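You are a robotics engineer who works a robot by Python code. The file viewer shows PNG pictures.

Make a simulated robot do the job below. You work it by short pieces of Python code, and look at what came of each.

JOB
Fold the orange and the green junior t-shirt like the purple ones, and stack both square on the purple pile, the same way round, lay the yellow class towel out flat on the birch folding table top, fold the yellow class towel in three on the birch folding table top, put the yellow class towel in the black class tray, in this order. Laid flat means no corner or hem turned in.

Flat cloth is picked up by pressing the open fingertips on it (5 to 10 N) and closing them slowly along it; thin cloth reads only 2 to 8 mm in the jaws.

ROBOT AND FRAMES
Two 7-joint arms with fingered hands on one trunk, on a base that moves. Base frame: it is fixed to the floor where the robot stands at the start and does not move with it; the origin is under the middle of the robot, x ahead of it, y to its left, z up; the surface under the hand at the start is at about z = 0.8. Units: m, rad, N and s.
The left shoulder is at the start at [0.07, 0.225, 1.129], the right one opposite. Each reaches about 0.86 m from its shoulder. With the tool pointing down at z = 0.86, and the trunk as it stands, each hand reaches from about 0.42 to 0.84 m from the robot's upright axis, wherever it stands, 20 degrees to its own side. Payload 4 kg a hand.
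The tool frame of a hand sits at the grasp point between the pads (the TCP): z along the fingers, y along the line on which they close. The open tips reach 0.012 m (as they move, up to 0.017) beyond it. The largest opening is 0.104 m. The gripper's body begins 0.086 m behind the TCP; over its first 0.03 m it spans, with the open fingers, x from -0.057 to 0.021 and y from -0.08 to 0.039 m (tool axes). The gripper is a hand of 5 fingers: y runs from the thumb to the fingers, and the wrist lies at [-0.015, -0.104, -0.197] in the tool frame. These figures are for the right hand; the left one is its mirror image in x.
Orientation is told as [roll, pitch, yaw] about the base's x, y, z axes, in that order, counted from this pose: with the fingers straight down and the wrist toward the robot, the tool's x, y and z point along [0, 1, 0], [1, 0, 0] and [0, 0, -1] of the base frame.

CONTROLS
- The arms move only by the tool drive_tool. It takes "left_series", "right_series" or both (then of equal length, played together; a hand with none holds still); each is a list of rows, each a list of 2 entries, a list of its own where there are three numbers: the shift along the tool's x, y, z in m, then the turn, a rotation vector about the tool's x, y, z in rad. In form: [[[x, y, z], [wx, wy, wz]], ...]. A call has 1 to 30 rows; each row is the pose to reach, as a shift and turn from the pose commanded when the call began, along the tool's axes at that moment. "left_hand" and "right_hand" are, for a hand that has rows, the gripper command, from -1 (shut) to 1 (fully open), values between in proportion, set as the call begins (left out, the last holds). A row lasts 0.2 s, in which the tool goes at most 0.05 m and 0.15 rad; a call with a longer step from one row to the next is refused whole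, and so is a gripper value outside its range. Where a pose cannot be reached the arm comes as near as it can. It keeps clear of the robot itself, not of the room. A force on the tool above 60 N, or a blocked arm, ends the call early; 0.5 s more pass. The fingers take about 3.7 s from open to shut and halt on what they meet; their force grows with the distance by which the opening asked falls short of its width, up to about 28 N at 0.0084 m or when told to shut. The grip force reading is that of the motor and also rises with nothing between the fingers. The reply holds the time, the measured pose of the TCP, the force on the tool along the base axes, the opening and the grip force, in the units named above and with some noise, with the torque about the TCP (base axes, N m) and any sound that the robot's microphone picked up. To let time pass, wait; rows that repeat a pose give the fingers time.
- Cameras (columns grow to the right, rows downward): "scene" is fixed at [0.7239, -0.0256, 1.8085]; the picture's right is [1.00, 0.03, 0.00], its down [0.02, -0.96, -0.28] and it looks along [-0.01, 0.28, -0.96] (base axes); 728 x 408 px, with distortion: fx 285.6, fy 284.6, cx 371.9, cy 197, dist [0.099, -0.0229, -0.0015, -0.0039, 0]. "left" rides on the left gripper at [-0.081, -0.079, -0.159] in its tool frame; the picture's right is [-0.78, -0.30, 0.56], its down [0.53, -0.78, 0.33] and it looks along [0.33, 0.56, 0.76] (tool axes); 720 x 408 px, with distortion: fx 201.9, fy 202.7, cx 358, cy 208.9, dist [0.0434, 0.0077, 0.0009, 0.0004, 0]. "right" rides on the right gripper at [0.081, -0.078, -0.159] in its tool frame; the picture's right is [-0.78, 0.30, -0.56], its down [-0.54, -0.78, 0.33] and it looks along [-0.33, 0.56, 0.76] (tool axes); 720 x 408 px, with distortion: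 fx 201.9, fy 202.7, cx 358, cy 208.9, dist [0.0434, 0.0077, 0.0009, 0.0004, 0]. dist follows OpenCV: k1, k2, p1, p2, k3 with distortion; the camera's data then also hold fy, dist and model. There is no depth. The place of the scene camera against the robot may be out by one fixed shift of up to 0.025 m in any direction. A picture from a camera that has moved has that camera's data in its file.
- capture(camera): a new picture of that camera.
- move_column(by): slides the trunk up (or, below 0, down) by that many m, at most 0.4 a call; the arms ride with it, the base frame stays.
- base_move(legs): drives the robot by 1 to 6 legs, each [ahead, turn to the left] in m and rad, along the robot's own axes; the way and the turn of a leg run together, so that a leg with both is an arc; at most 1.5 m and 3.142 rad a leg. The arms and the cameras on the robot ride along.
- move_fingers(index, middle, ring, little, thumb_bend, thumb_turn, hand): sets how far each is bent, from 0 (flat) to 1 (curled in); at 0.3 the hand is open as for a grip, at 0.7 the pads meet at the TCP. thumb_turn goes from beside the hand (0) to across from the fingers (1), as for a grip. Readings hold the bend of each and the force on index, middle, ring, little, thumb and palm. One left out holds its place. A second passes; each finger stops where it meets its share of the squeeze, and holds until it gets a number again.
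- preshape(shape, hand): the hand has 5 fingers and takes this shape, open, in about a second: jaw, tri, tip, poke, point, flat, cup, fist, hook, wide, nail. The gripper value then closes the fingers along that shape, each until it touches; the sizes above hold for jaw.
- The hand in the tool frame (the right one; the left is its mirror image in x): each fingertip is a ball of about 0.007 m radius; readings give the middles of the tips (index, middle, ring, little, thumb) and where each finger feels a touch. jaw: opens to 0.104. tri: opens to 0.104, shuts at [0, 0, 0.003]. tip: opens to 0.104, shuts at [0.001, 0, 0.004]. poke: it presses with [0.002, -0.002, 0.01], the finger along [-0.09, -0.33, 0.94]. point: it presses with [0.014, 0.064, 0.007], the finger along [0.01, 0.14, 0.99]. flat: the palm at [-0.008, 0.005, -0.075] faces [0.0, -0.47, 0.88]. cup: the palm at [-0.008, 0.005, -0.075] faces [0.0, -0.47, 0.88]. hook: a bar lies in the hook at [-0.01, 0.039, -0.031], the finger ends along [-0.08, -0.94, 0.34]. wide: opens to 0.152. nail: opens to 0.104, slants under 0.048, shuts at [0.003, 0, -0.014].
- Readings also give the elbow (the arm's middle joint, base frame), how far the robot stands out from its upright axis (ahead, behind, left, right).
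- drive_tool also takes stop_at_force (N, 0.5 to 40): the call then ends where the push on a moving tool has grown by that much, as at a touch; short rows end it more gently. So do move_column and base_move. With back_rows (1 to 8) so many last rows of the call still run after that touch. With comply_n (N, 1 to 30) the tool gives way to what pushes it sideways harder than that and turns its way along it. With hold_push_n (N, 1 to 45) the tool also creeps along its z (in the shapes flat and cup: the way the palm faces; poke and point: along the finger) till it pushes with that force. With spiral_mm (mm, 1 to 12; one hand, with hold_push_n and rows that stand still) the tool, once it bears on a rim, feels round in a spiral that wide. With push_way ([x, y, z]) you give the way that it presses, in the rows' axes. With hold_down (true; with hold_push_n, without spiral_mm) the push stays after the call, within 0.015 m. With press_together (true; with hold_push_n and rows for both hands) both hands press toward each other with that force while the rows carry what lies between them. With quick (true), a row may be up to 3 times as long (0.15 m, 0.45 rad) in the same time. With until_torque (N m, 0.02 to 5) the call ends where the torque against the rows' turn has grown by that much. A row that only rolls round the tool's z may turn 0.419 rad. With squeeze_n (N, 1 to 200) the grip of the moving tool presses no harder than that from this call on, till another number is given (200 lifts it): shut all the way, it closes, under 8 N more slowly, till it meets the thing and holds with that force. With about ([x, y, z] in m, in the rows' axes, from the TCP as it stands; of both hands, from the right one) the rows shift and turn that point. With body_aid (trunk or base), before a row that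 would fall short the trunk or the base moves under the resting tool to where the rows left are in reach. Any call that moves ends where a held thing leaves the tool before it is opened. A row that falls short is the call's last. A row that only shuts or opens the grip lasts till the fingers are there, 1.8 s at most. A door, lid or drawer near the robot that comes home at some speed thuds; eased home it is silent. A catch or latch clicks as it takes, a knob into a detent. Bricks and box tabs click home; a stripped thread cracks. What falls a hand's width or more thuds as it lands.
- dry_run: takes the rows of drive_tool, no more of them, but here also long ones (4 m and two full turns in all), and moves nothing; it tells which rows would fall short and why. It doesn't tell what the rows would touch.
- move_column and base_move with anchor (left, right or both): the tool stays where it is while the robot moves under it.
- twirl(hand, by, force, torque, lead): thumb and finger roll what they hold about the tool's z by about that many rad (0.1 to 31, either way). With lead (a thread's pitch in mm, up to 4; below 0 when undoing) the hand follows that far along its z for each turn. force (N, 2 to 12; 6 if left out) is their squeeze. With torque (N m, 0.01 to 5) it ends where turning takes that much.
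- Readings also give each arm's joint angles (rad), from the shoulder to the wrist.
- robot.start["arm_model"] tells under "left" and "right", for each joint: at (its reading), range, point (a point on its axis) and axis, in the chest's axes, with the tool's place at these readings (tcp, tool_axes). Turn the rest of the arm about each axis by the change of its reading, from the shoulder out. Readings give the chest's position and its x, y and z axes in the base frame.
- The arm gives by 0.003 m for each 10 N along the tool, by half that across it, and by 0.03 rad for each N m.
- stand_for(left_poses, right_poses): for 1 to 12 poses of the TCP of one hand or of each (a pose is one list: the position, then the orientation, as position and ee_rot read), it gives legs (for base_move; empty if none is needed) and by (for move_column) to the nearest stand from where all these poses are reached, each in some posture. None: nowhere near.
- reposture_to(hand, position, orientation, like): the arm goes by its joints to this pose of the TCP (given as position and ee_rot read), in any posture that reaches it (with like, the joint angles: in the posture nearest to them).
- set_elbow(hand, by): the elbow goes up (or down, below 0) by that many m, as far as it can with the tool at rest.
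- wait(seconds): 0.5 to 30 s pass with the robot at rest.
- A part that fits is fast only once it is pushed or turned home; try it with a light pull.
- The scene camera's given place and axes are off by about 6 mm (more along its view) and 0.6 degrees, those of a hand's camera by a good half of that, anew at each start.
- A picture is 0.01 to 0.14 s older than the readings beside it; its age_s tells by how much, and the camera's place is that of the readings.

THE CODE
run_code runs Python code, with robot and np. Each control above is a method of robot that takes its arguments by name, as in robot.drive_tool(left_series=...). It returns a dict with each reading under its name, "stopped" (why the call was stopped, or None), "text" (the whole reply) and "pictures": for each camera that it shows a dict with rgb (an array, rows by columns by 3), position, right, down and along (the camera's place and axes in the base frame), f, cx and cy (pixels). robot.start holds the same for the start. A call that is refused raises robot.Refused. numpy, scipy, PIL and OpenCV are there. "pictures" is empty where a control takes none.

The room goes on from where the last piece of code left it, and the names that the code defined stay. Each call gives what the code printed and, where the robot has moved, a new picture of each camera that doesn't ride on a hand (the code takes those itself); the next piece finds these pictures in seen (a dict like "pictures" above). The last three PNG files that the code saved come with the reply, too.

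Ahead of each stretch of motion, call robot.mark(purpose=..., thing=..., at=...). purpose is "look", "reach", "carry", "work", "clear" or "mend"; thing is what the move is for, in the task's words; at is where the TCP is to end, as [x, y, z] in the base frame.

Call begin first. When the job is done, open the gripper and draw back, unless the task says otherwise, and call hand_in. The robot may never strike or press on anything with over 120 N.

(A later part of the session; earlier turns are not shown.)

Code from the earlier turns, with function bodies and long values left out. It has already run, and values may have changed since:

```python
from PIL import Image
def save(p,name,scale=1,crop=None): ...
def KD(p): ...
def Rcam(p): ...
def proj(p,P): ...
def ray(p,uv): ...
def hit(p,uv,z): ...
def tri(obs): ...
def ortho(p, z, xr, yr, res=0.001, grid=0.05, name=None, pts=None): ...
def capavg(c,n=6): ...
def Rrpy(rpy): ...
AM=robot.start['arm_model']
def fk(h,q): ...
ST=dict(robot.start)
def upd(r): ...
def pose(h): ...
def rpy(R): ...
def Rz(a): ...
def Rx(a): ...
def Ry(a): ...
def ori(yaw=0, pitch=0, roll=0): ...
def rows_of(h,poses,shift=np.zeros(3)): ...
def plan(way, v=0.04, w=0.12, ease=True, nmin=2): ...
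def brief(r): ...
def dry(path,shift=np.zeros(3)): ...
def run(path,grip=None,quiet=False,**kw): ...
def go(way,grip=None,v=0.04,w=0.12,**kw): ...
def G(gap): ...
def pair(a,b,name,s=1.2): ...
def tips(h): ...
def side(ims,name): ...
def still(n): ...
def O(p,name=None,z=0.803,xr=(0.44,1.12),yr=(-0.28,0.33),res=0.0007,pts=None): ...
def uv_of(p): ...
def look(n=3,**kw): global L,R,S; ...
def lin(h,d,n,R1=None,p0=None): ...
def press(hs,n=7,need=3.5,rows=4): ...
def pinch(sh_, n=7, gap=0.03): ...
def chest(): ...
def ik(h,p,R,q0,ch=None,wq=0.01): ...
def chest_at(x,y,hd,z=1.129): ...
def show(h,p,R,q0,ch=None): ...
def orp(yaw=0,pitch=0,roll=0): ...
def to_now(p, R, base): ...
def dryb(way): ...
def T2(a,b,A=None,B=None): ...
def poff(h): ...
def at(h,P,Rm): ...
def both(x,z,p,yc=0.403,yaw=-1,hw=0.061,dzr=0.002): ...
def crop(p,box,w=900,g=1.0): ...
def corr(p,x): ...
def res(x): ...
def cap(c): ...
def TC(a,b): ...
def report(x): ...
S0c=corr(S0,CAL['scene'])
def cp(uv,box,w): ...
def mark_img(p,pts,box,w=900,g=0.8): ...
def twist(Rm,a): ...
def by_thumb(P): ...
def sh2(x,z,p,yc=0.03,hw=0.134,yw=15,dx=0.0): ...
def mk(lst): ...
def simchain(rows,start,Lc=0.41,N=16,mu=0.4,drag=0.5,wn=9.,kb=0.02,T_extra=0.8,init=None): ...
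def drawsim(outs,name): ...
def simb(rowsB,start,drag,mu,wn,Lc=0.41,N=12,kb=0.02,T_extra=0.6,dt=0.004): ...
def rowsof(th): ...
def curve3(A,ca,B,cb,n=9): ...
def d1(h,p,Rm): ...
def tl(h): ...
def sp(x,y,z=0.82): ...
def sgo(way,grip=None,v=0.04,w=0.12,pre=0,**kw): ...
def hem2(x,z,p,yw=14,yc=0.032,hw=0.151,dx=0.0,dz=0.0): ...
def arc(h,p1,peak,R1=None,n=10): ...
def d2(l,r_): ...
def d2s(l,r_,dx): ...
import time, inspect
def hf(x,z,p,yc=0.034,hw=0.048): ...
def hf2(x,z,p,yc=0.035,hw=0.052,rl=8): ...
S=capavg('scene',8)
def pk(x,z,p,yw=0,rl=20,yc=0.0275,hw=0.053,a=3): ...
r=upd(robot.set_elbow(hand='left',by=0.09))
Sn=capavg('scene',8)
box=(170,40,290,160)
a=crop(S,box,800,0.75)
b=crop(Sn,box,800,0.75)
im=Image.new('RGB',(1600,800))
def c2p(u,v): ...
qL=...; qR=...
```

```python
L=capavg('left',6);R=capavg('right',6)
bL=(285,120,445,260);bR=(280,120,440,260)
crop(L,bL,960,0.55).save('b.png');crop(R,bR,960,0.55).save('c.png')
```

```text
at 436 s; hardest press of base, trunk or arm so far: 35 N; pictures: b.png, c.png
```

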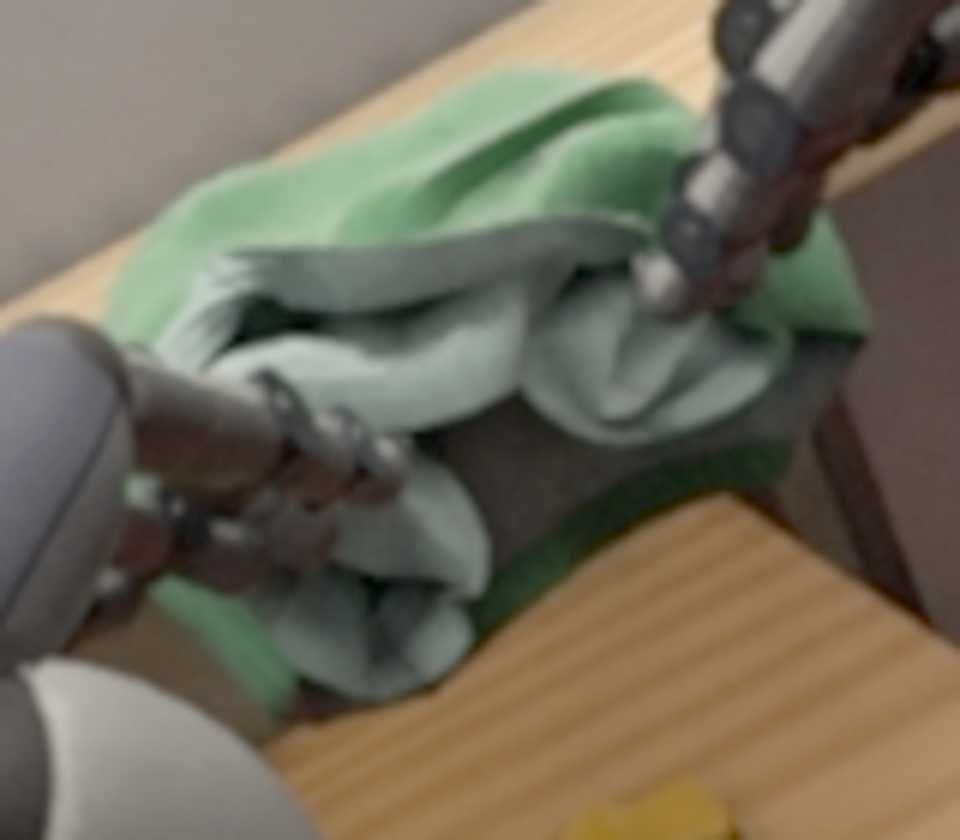

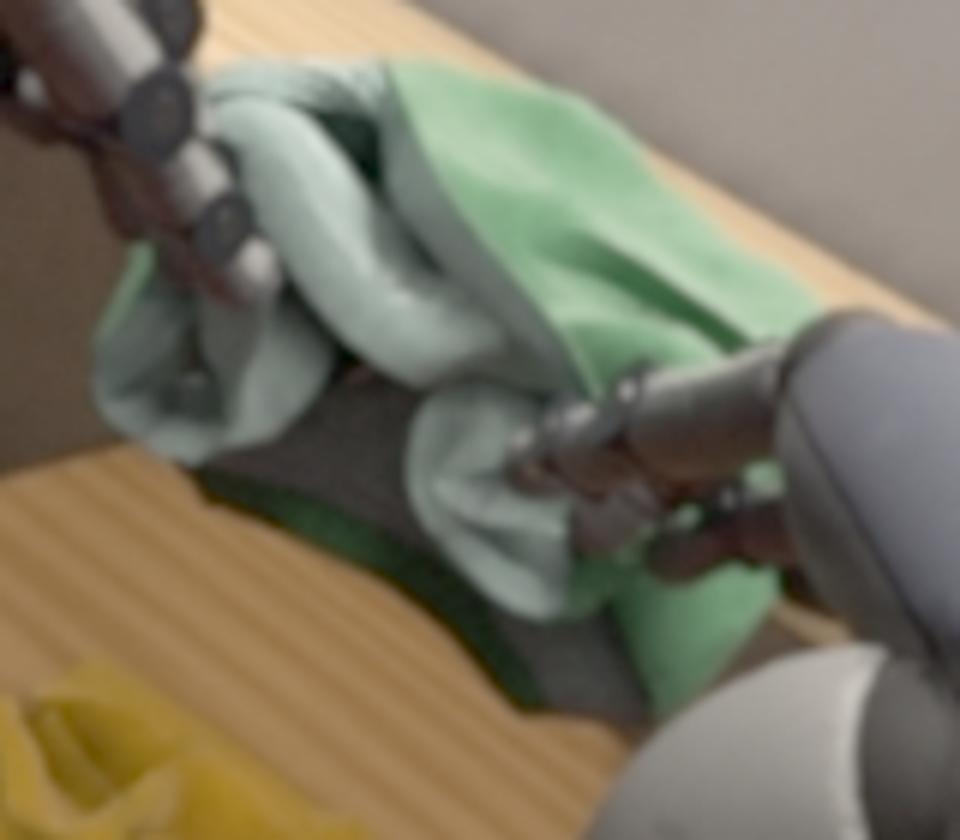

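```python
def TC(a,b):
    X,e=tri([(L,cp(a,bL,960)),(R,cp(b,bR,960))]);print(np.round(X,3),e);return X
TC((778,488),(525,712))  # right collar tip
TC((440,692),(210,500))  # left collar tip
TC((865,340),(660,725))  # right shoulder
TC((235,258),(385,65))   # hem left top
TC((620,440),(530,615))  # right hem corner low
TC((390,697),(190,462))  # left hem corner low
TC((560,220),(540,320))
```

```text
[ 0.45  -0.024  0.728] [array([-0.4, -0.6]), array([-0.4,  0.6])]
[0.455 0.074 0.725] [array([-0.1, -0.1]), array([-0. ,  0.1])]
[ 0.435 -0.051  0.755] [array([0.4, 0.6]), array([ 0.4, -0.6])]
[0.423 0.065 0.844] [array([-0.3, -0.4]), array([-0.2,  0.4])]
[ 0.503 -0.008  0.731] [array([1.7, 2.2]), array([ 1.4, -2.5])]
[0.459 0.085 0.729] [array([-0., -0.]), array([-0. ,  0.1])]
[0.407 0.01  0.823] [array([-0., -0.]), array([0., 0.])]
at 436 s; hardest press of base, trunk or arm so far: 35 N; pictures: none, as the robot has not moved
```

```python
_run=run
def run(path,grip=None,quiet=False,**kw):
    r=_run(path,grip,quiet,**kw)
    if r['stopped'] and 'stop_at_force' not in kw:
        if quiet: brief(r)
        raise SystemError('stopped')
    return r
seqA=[pk(0.340,0.785,40,12,15),pk(0.345,0.815,50,8,17),pk(0.395,0.818,55,4,19),pk(0.425,0.803,63,2,20)]
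seqB=[pk(0.438,0.774,72),pk(0.468,0.772,86)]
seqC=[pk(0.441,0.809,80)]
for sh in [(0,0,-0.07),(0,0,-0.09),(0,0,-0.11),(0.04,0,-0.09)]:
    print(sh,dry(plan(mk(seqA+seqB+seqC)),np.array(sh))[:300].split('\n')[0])
T=np.array(ST['left_fingertips']);TR=np.array(ST['right_fingertips'])
for w in seqA+seqB: print(np.round(w[0][0]+T[[0,2,4]]@w[0][1].T,3).tolist(),np.round(w[1][0]+TR[[0,2,4]]@w[1][1].T,3).tolist())
```

```text
(0, 0, -0.07) every row is in reach
(0, 0, -0.09) every row is in reach
(0, 0, -0.11) every row is in reach
(0.04, 0, -0.09) every row is in reach
[[0.382, 0.066, 0.822], [0.392, 0.099, 0.817], [0.294, 0.088, 0.746]] [[0.385, -0.008, 0.821], [0.399, -0.038, 0.817], [0.299, -0.036, 0.746]]
[[0.38, 0.07, 0.86], [0.39, 0.103, 0.854], [0.307, 0.084, 0.769]] [[0.384, -0.012, 0.859], [0.398, -0.042, 0.855], [0.311, -0.032, 0.768]]
[[0.427, 0.073, 0.866], [0.435, 0.106, 0.861], [0.361, 0.081, 0.769]] [[0.431, -0.015, 0.865], [0.443, -0.046, 0.861], [0.364, -0.029, 0.768]]
[[0.45, 0.074, 0.856], [0.458, 0.107, 0.851], [0.398, 0.08, 0.75]] [[0.454, -0.017, 0.855], [0.467, -0.048, 0.852], [0.402, -0.027, 0.749]]
[[0.454, 0.074, 0.83], [0.462, 0.108, 0.827], [0.419, 0.08, 0.718]] [[0.459, -0.018, 0.829], [0.471, -0.05, 0.828], [0.423, -0.026, 0.717]]
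[[0.47, 0.073, 0.831], [0.479, 0.107, 0.831], [0.463, 0.08, 0.714]] [[0.475, -0.019, 0.83], [0.487, -0.05, 0.831], [0.468, -0.025, 0.712]]
at 438 s; hardest press of base, trunk or arm so far: 35 N; pictures: scene
```

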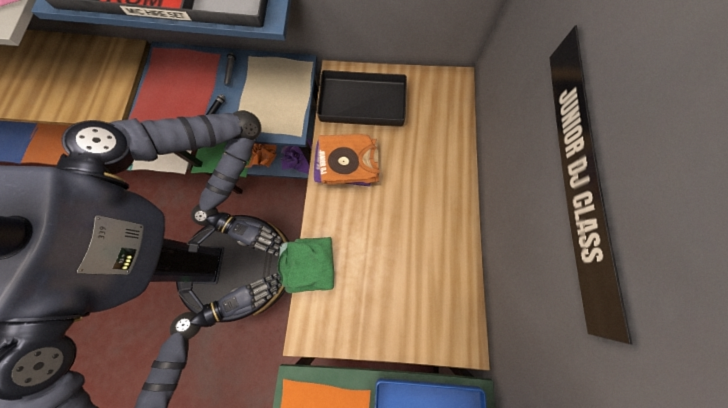

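```python
robot.mark(purpose='reach',thing='green junior t-shirt',at=[0.425,0.0275,0.803])
r=upd(robot.move_column(by=0.10,anchor='both'));brief(r);print(ST['chest position'])
assert not r['stopped']
sgo(mk(seqA),v=0.025,w=0.1)
print(np.round(tips('left'),3)[[0,2,4]],np.round(tips('right'),3)[[0,2,4]],ST['chest position'],ST['left_joint angles'],ST['right_joint angles'])
look(xr=(0.33,0.75),yr=(-0.15,0.22),res=0.0005)
```

```text
t=440.1 stop=None
 l p=[0.3517, 0.0808, 0.7686] rpy=[-14.2, -32.6, -12.1] F=[-0.3, 0.9, 1.8] gap=0.0962 gf=0.0 ff=[0.0, 0.1, 0.0, 0.1, 0.0, 0.1] el=[0.29, 0.426, 1.028]
 r p=[0.3566, -0.0259, 0.7681] rpy=[14.0, -32.2, 18.0] F=[0.5, 3.8, 1.6] gap=0.0967 gf=0.0 ff=[0.0, 0.1, 0.1, 0.1, 0.1, 0.0] el=[0.156, -0.413, 1.021]
[0.0018, 0.0548, 1.2285]
t=442.6 stop=None
 l p=[0.4224, 0.0807, 0.8036] rpy=[-19.3, -62.9, 0.2] F=[-0.4, 0.6, 1.2] gap=0.0962 gf=0.0 ff=[0.0, 0.0, 0.0, 0.0, 0.1, 0.0] el=[0.251, 0.404, 0.981]
 r p=[0.4283, -0.0258, 0.8039] rpy=[20.1, -63.3, 4.9] F=[-1.0, 3.5, 3.4] gap=0.0967 gf=0.1 ff=[0.0, 0.1, 0.1, 0.0, 0.1, 0.0] el=[0.162, -0.365, 0.978]
[[0.45  0.073 0.856]
 [0.459 0.107 0.852]
 [0.398 0.081 0.751]] [[ 0.454 -0.017  0.856]
 [ 0.467 -0.048  0.853]
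 [ 0.402 -0.027  0.75 ]] [0.0018, 0.0549, 1.2293] [0.653, 0.442, -2.051, 1.604, -1.299, -1.614, 2.32] [0.349, 0.689, -1.58, 1.635, -1.684, -1.21, 2.475]
at 444 s; hardest press of base, trunk or arm so far: 35 N; pictures: scene, a.png, b.png, c.png
```

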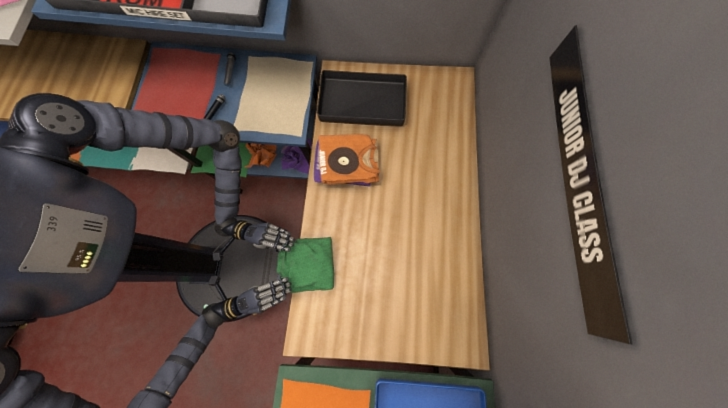

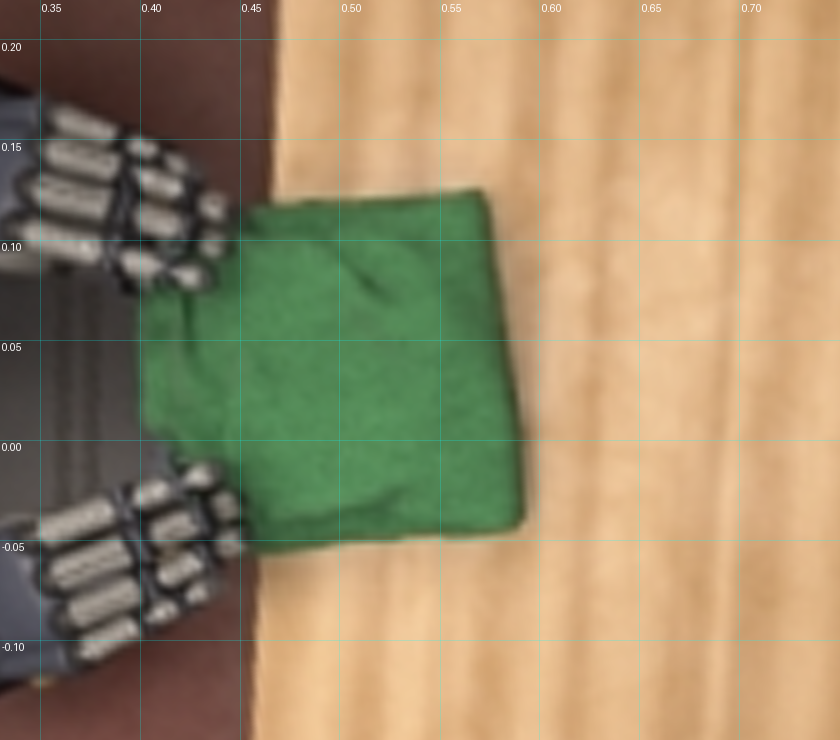

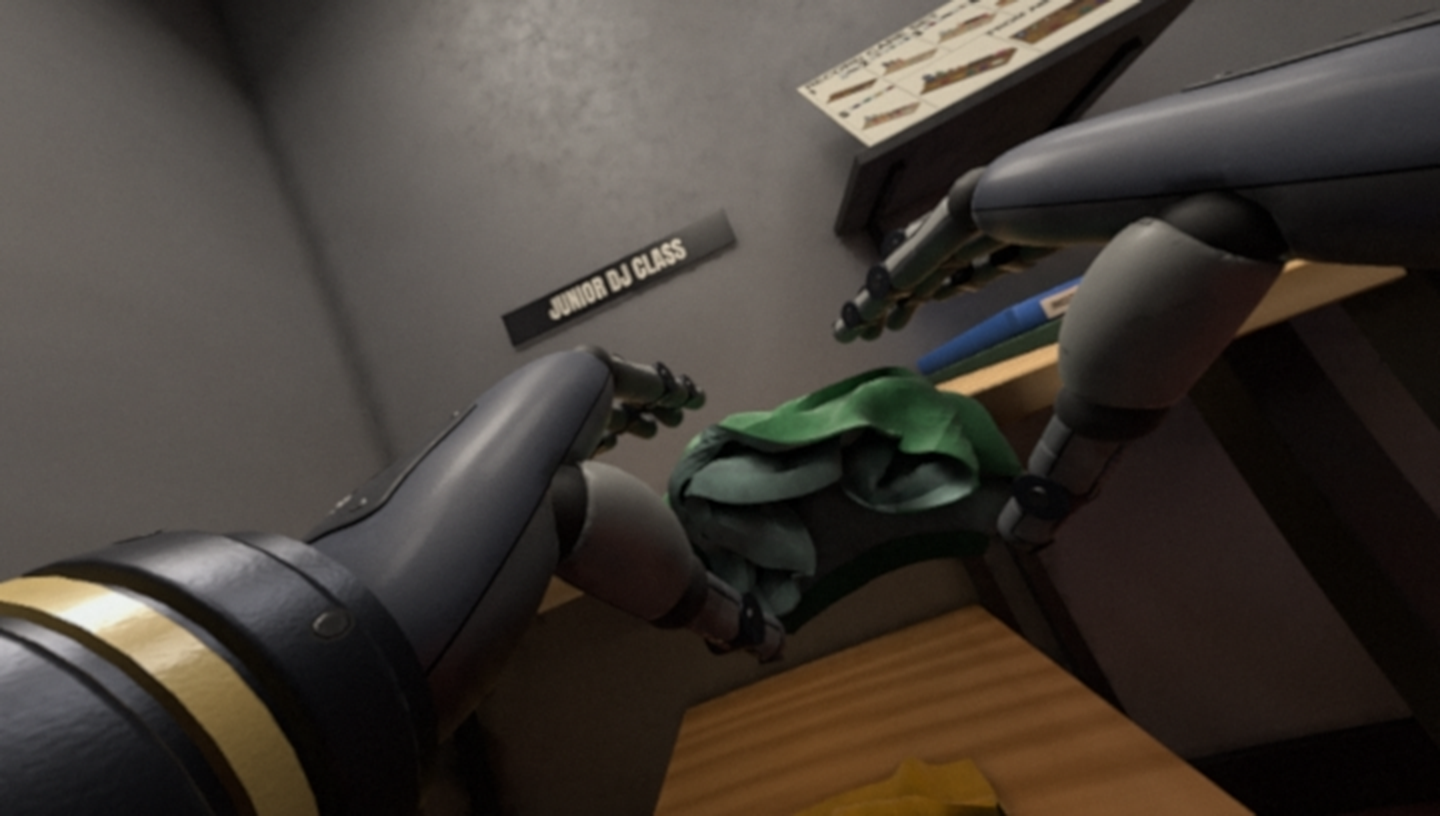

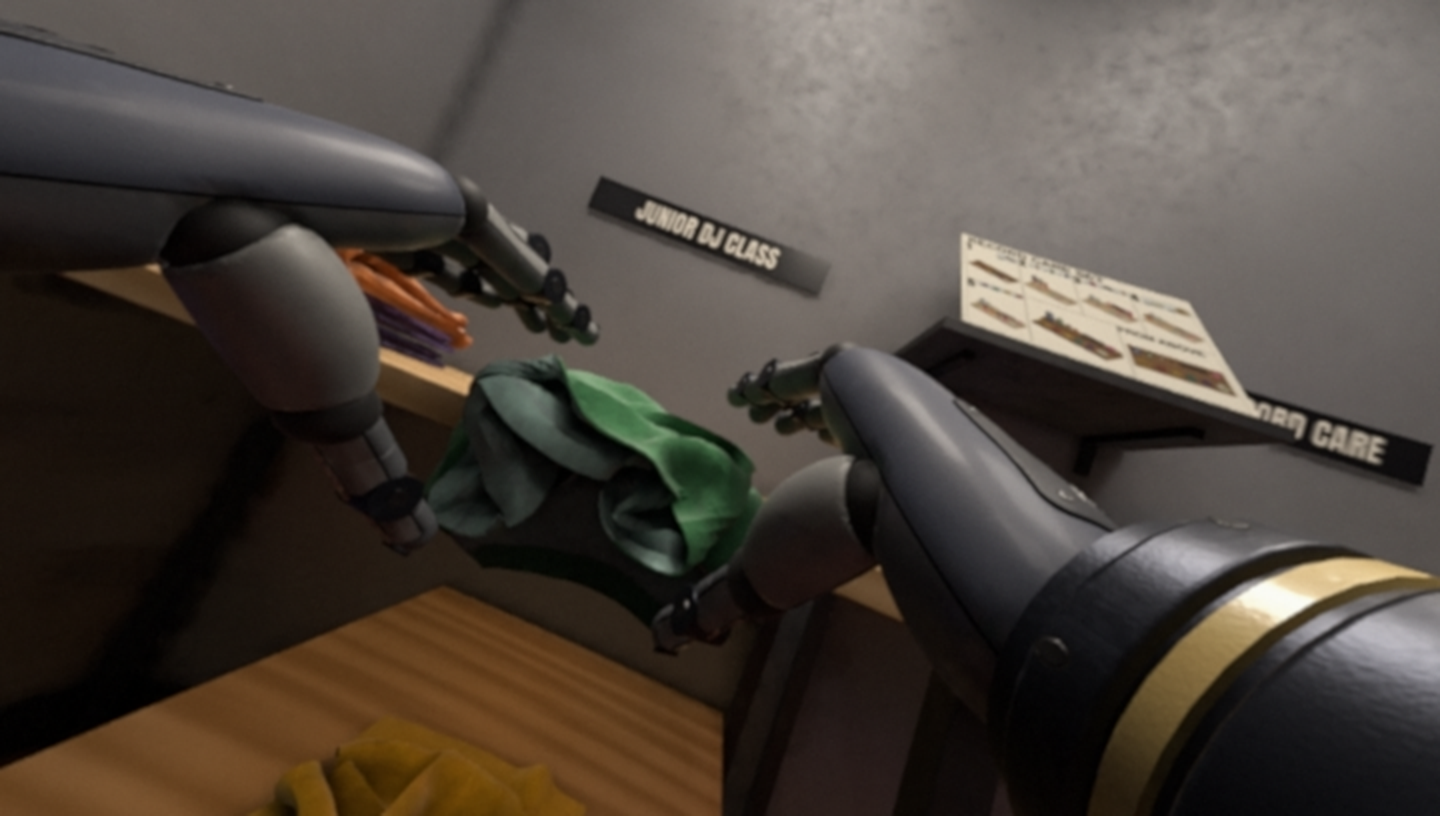

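```python
robot.mark(purpose='reach',thing='green junior t-shirt',at=[0.468,0.0275,0.772])
sgo(mk(seqB),v=0.015,w=0.08)
print(np.round(tips('left'),3)[[0,2,4]],np.round(tips('right'),3)[[0,2,4]],ST['chest position'],ST['left_joint angles'],ST['right_joint angles'])
look(xr=(0.33,0.75),yr=(-0.15,0.22),res=0.0005)
crop(L,(200,120,560,380),1080,0.6).save('b.png');crop(R,(160,120,520,380),1080,0.6).save('c.png')
```

```text
t=445.9 stop=None
 l p=[0.465, 0.0806, 0.7719] rpy=[-23.7, -85.9, 6.9] F=[-1.4, -0.5, 2.7] gap=0.0962 gf=0.2 ff=[0.1, 0.0, 0.0, 0.0, 0.0, 0.0] el=[0.221, 0.318, 0.936]
 r p=[0.4706, -0.0257, 0.7716] rpy=[17.3, -85.8, 5.9] F=[-1.0, 5.5, 2.3] gap=0.0967 gf=0.1 ff=[0.0, 0.0, 0.0, 0.0, 0.0, 0.1] el=[0.189, -0.266, 0.935]
[[0.47  0.074 0.831]
 [0.478 0.107 0.83 ]
 [0.463 0.08  0.713]] [[ 0.475 -0.019  0.831]
 [ 0.487 -0.05   0.831]
 [ 0.467 -0.025  0.712]] [0.0018, 0.0548, 1.2293] [0.489, 0.176, -1.909, 0.855, -1.595, -1.765, 2.608] [0.38, 0.353, -1.581, 0.915, -1.962, -1.592, 2.784]
at 447 s; hardest press of base, trunk or arm so far: 35 N; pictures: scene, a.png, b.png, c.png
```

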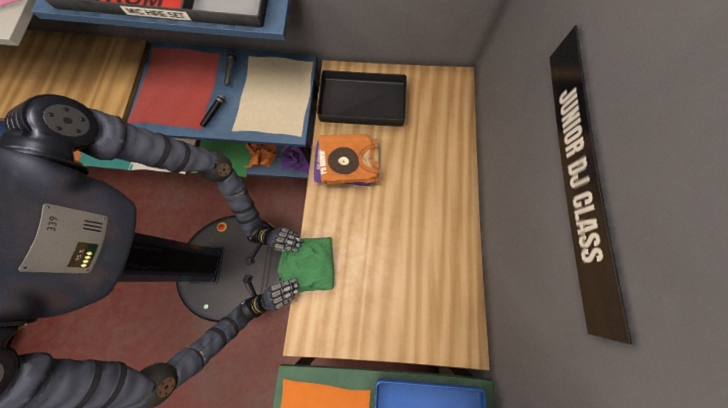

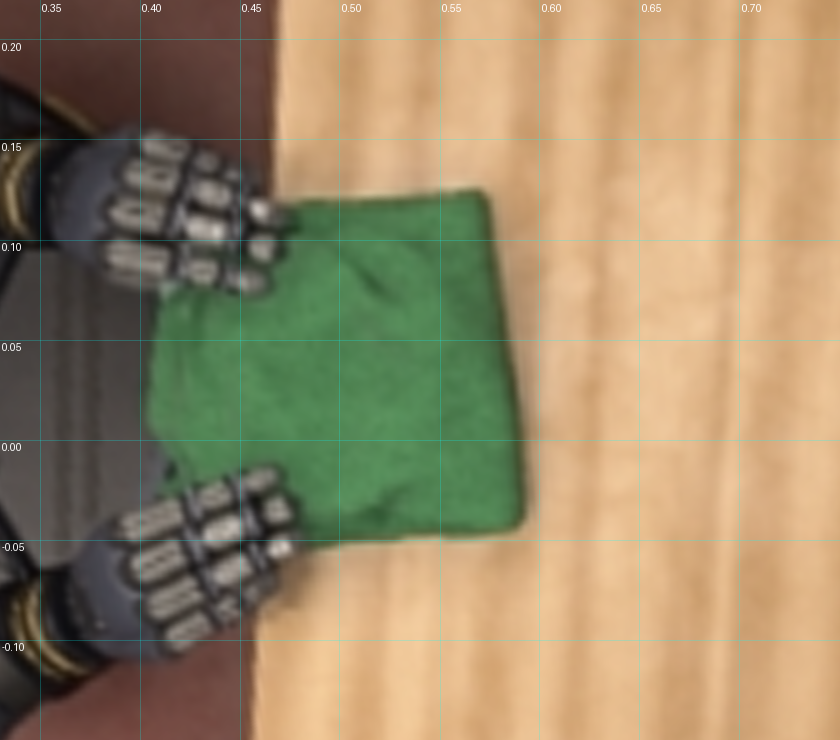

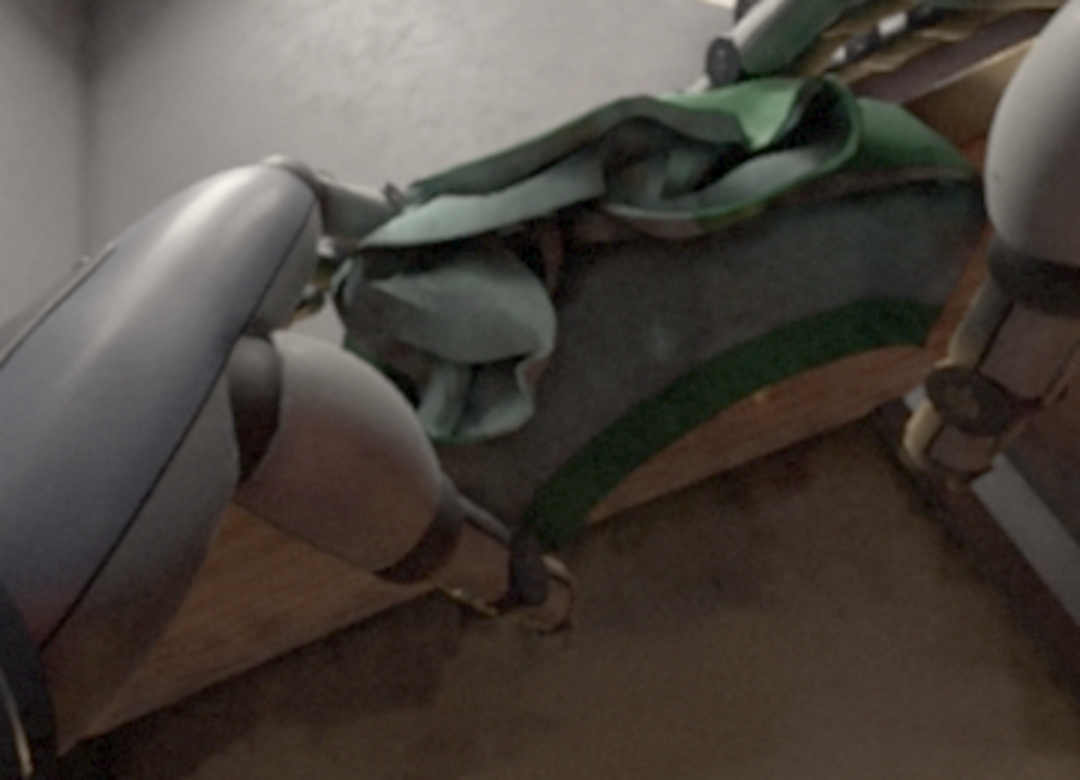

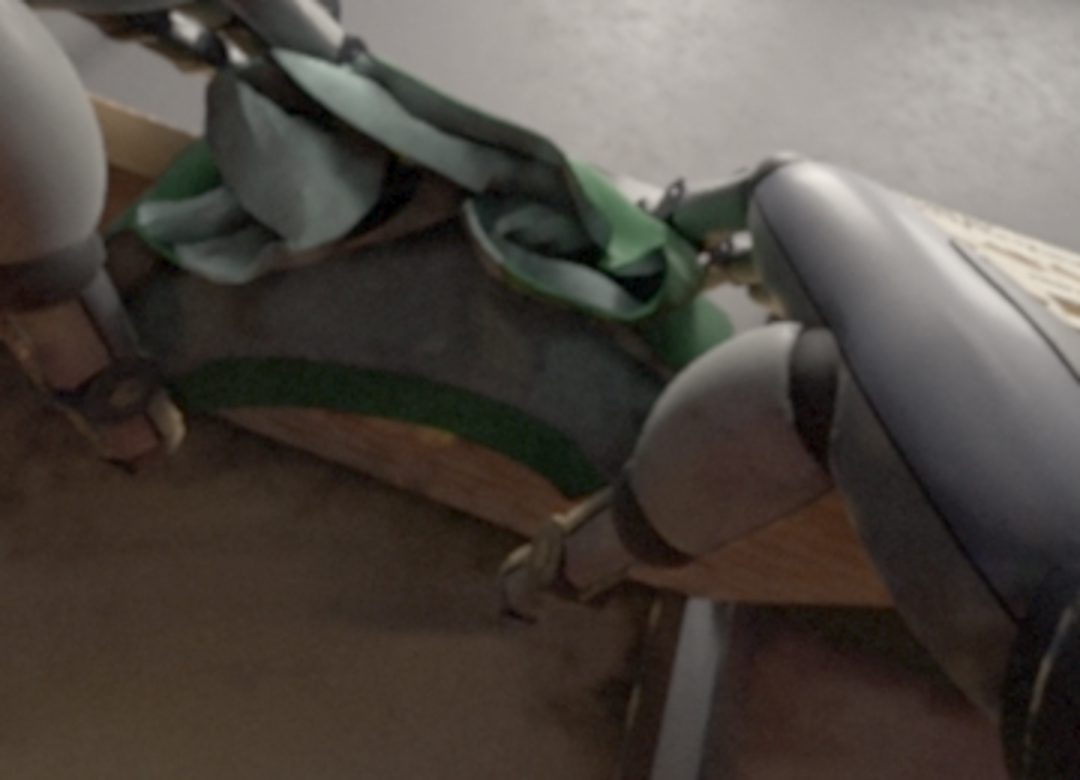

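```python
bL=(200,120,560,380);bR=(160,120,520,380)
def TC(a,b,w=1080):
    X,e=tri([(L,cp(a,bL,w)),(R,cp(b,bR,w))]);print(np.round(X,3),e);return X
TC((925,345),(572,497));TC((555,550),(170,413));TC((765,398),(440,433))
```

```text
[ 0.45  -0.027  0.734] [array([0.2, 0.4]), array([ 0.1, -0.3])]
[0.451 0.072 0.72 ] [array([1. , 2.7]), array([ 1.7, -2.5])]
[0.448 0.01  0.736] [array([-0., -0.]), array([-0. ,  0.1])]
at 447 s; hardest press of base, trunk or arm so far: 35 N; pictures: none, as the robot has not moved
```

```python
robot.mark(purpose='reach',thing='green junior t-shirt',at=[0.438,0.0275,0.809])
rows=[]
for i in range(5): rows.append(pk(0.468-0.0006*(i+1),0.772+0.0016*(i+1),86))
for i in range(9): t=(i+1)/9;rows.append(pk(0.465-0.027*t,0.78+0.029*t,86-6*t))
rows+= [rows[-1]]*6
p=mk(rows);print(dry(p)[:100])
run(p,grip={'left':-1,'right':-1})
print(tl('left'),tl('right'),poff('left'),poff('right'))
look(xr=(0.33,0.75),yr=(-0.15,0.22),res=0.0005)
crop(L,(200,120,560,380),1080,0.6).save('b.png');crop(R,(160,120,520,380),1080,0.6).save('c.png')
```

```text
every row is in reach
left fingertips at the last pose, as now bent (base frame): [[0.447, 0.073, 0.
t=451.7 stop=None
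 l p=[0.4351, 0.0804, 0.8096] rpy=[-19.0, -80.3, 2.1] F=[0.5, -1.0, 5.3] gap=0.0000 gf=28.3 ff=[0.0, 0.0, 0.0, 0.1, 0.0, 0.1] el=[0.215, 0.379, 0.948]
 r p=[0.44, -0.0251, 0.8098] rpy=[22.0, -80.3, 0.8] F=[0.3, 4.0, 4.5] gap=0.0000 gf=28.7 ff=[0.0, 0.1, 0.0, 0.1, 0.1, 0.0] el=[0.171, -0.323, 0.954]
[[-0.0065, 0.0073, 0.0046], [0.013, 0.0058, 0.0061], [0.0005, -0.0146, 0.0028]] [[0.0057, 0.0047, 0.0048], [-0.0076, 0.0042, 0.0053], [0.0004, -0.0143, 0.0045]] [-0.003   -0.00365  0.0037 ] [ 0.00305 -0.0048   0.00465]
at 452 s; hardest press of base, trunk or arm so far: 35 N; pictures: scene, a.png, b.png, c.png
```

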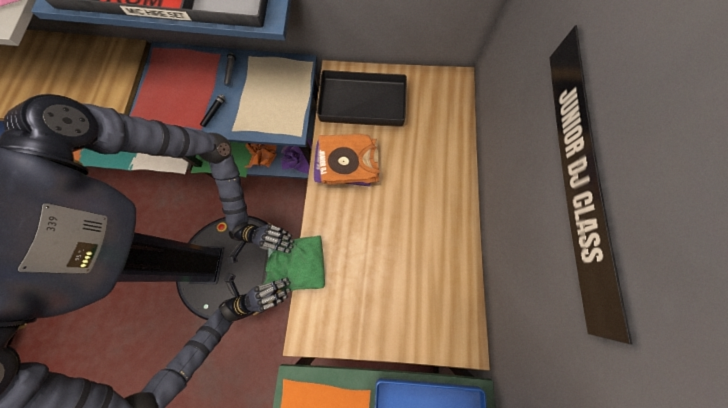

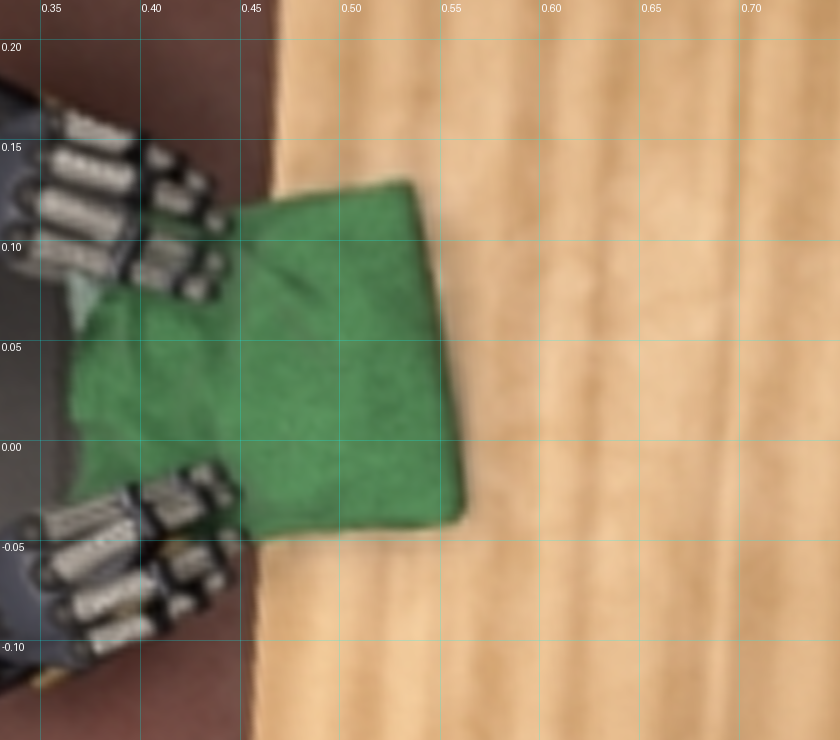

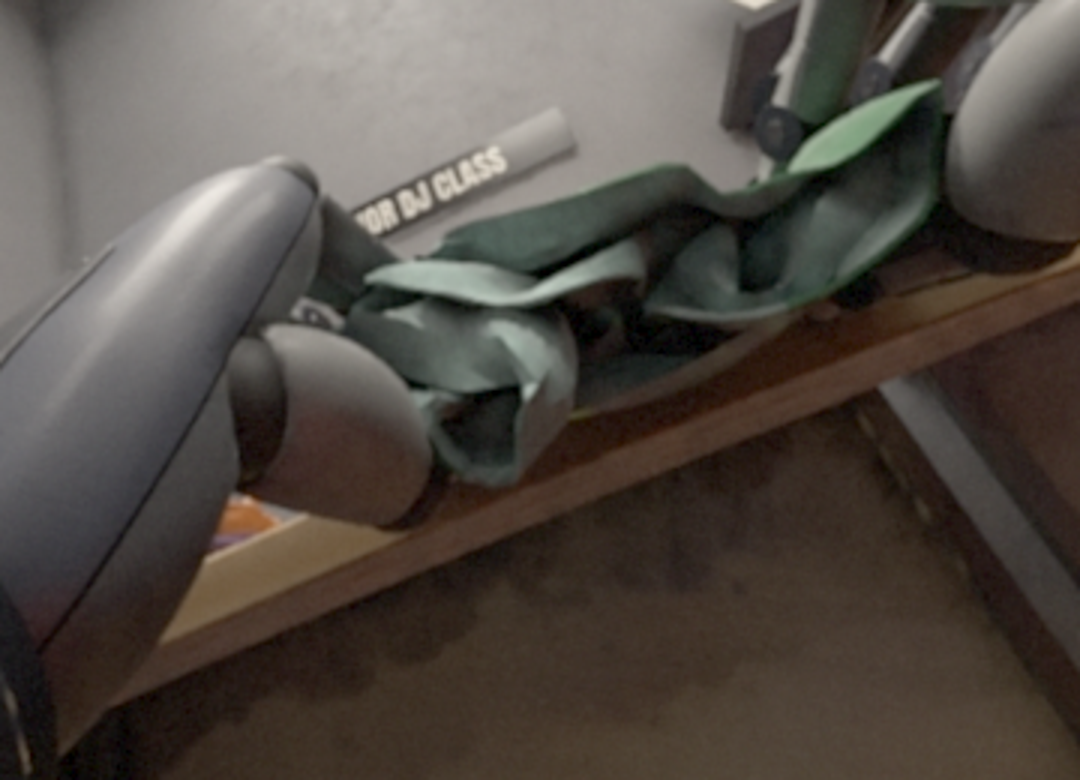

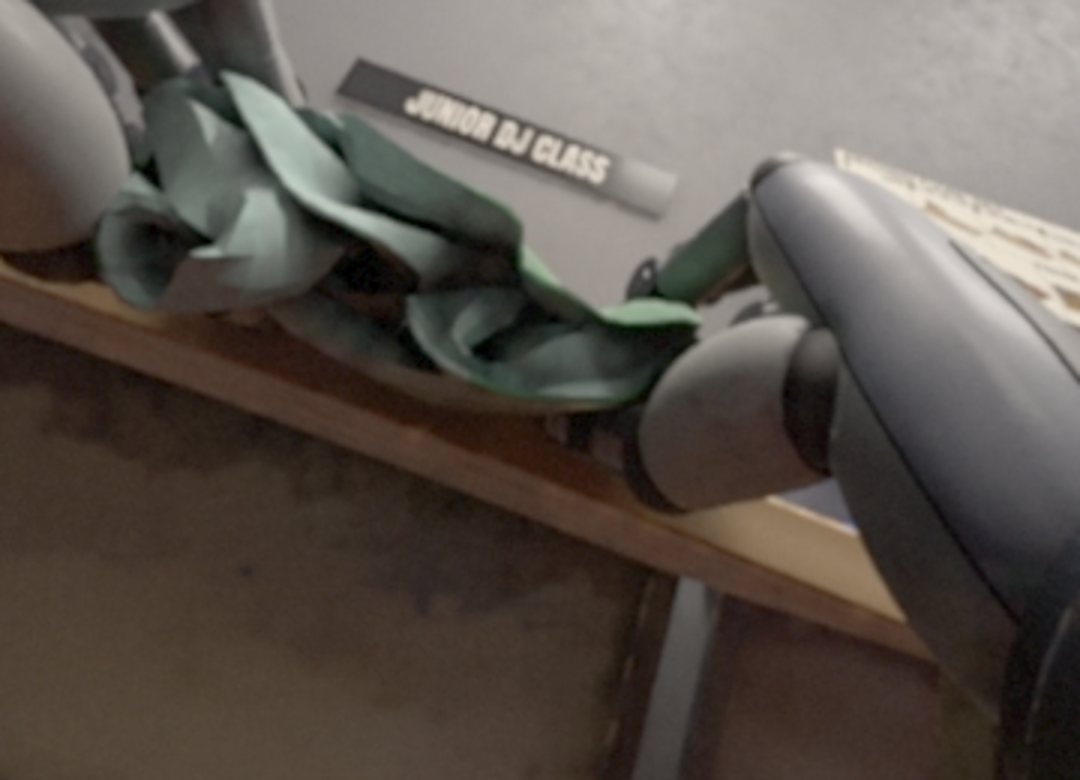

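```python
L=capavg('left',10);R=capavg('right',10)
crop(L,(300,160,540,310),1440,0.4).save('b.png');crop(R,(170,150,420,310),1440,0.4).save('c.png')
```

```text
at 452 s; hardest press of base, trunk or arm so far: 35 N; pictures: b.png, c.png
```

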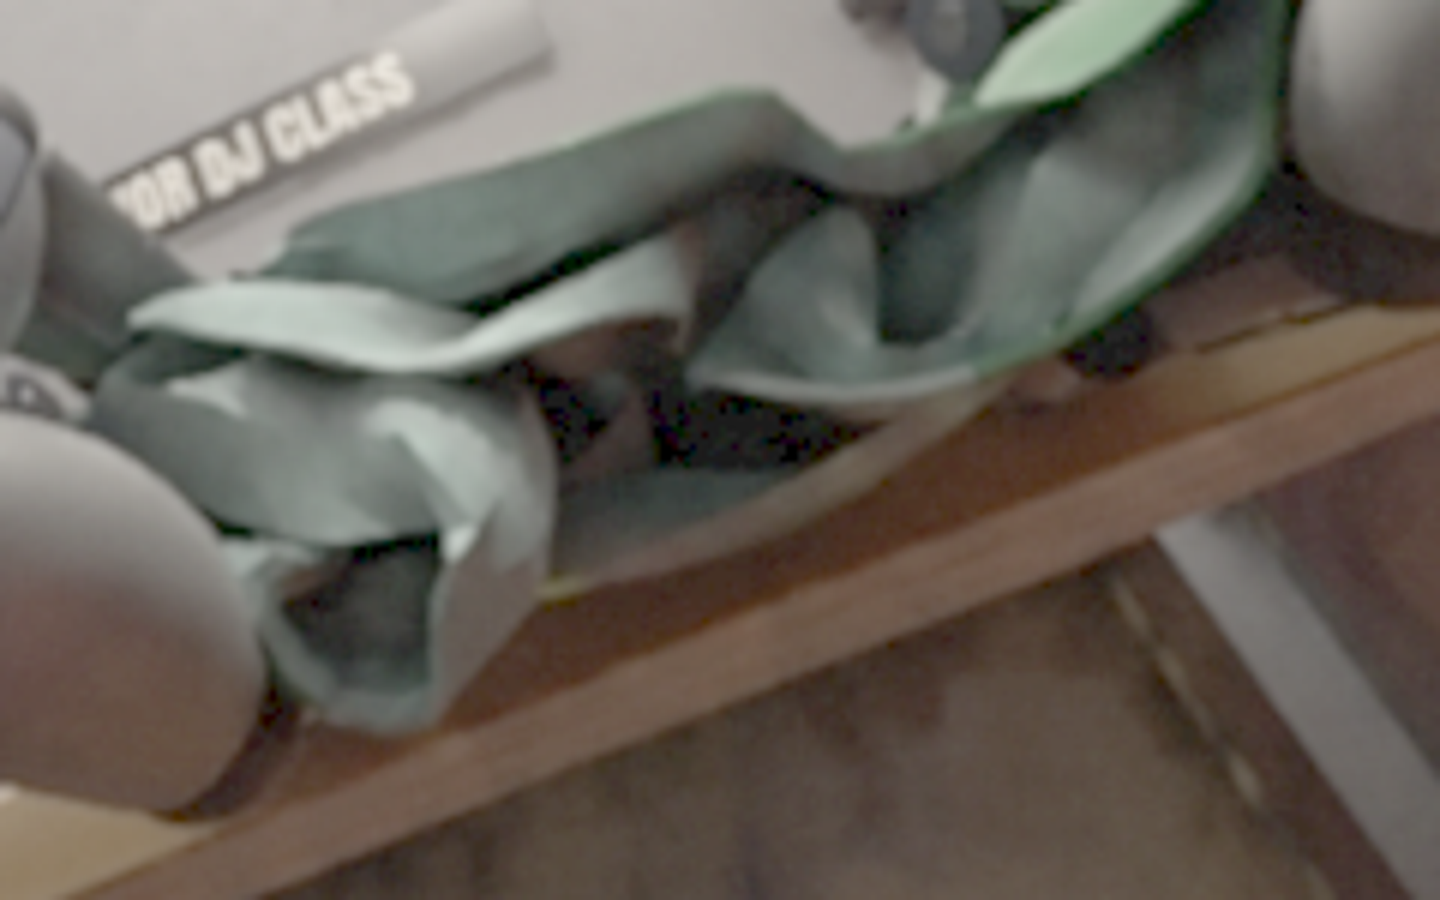

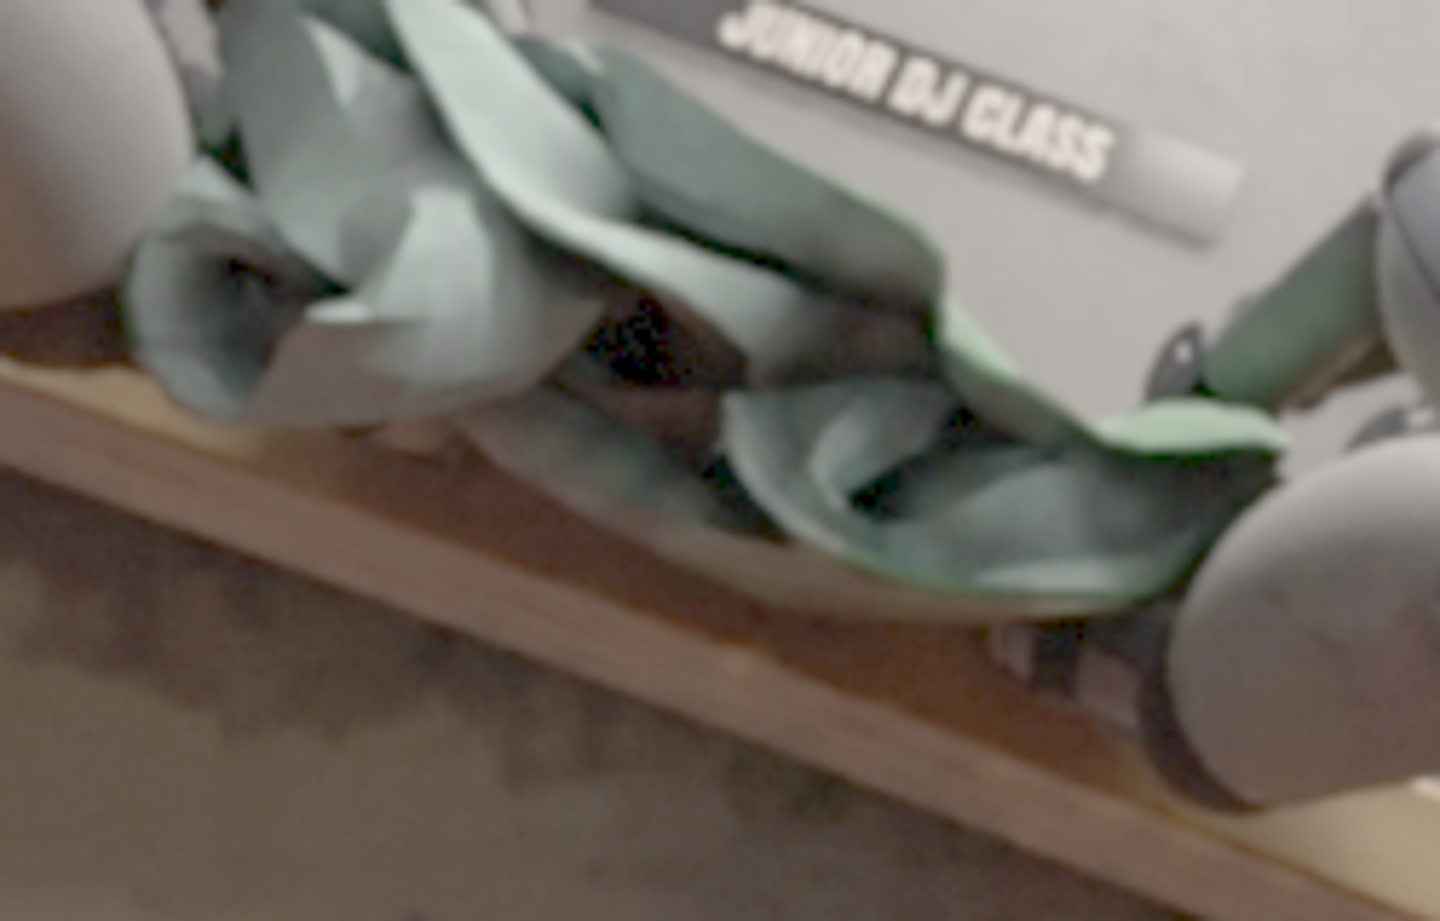

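```python
robot.mark(purpose='mend',thing='green junior t-shirt',at=[0.46,0.0275,0.80])
p1=plan(mk([pk(0.446,0.824,68,a=2),pk(0.476,0.828,36,a=0)]),0.012,0.08)
rows=[]
for i in range(16):
    t=0.2*(i+1)-0.1;o=0.006+0.014*t
    fx=0.483+0.022*np.clip((t-1.3)/1.6,0,1);fz=0.829-0.005*min(1,t/0.6)
    pt=36+8*np.clip((t-1.3)/1.8,0,1);c,s=np.cos(np.radians(pt)),np.sin(np.radians(pt))
    rows.append(pk(fx-o*c-0.004*s,fz-o*s+0.004*c,pt,a=0))
p2=mk(rows)
t=dry({h:p1[h]+p2[h] for h in p1});print(t[:300]);print(np.round(rows[0][0][0],3),np.round(rows[-1][0][0],3))
assert t.startswith('every')
run(p1)
print(np.round(tips('left'),3)[[0,2,4]],np.round(tips('right'),3)[[0,2,4]])
look(xr=(0.33,0.75),yr=(-0.15,0.22),res=0.0005)
```

```text
every row is in reach
left fingertips at the last pose, as now bent (base frame): [[0.474, 0.072, 0.794], [0.478, 0.088, 0.789], [0.475, 0.106, 0.784], [0.47, 0.124, 0.79], [0.459, 0.077, 0.779]]
right fingertips at the last pose, as now bent (base frame): [[0.473, -0.018, 0.793], [0.475, -0.03, 0.7
[0.475 0.08  0.827] [0.467 0.08  0.793]
t=455.2 stop=None
 l p=[0.4759, 0.0803, 0.828] rpy=[-20.3, -35.7, 0.1] F=[-1.7, 0.0, 2.0] gap=0.0000 gf=27.8 ff=[0.0, 0.0, 0.0, 0.0, 0.0, 0.0] el=[0.249, 0.455, 1.011]
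 r p=[0.4762, -0.0255, 0.8276] rpy=[20.0, -36.0, -0.1] F=[0.0, 2.8, 3.4] gap=0.0000 gf=28.3 ff=[0.0, 0.1, 0.1, 0.1, 0.1, 0.0] el=[0.188, -0.386, 1.007]
[[0.481 0.072 0.829]
 [0.481 0.106 0.82 ]
 [0.464 0.079 0.815]] [[ 0.48  -0.019  0.829]
 [ 0.482 -0.051  0.819]
 [ 0.467 -0.023  0.816]]
at 456 s; hardest press of base, trunk or arm so far: 35 N; pictures: scene, a.png, b.png, c.png
```

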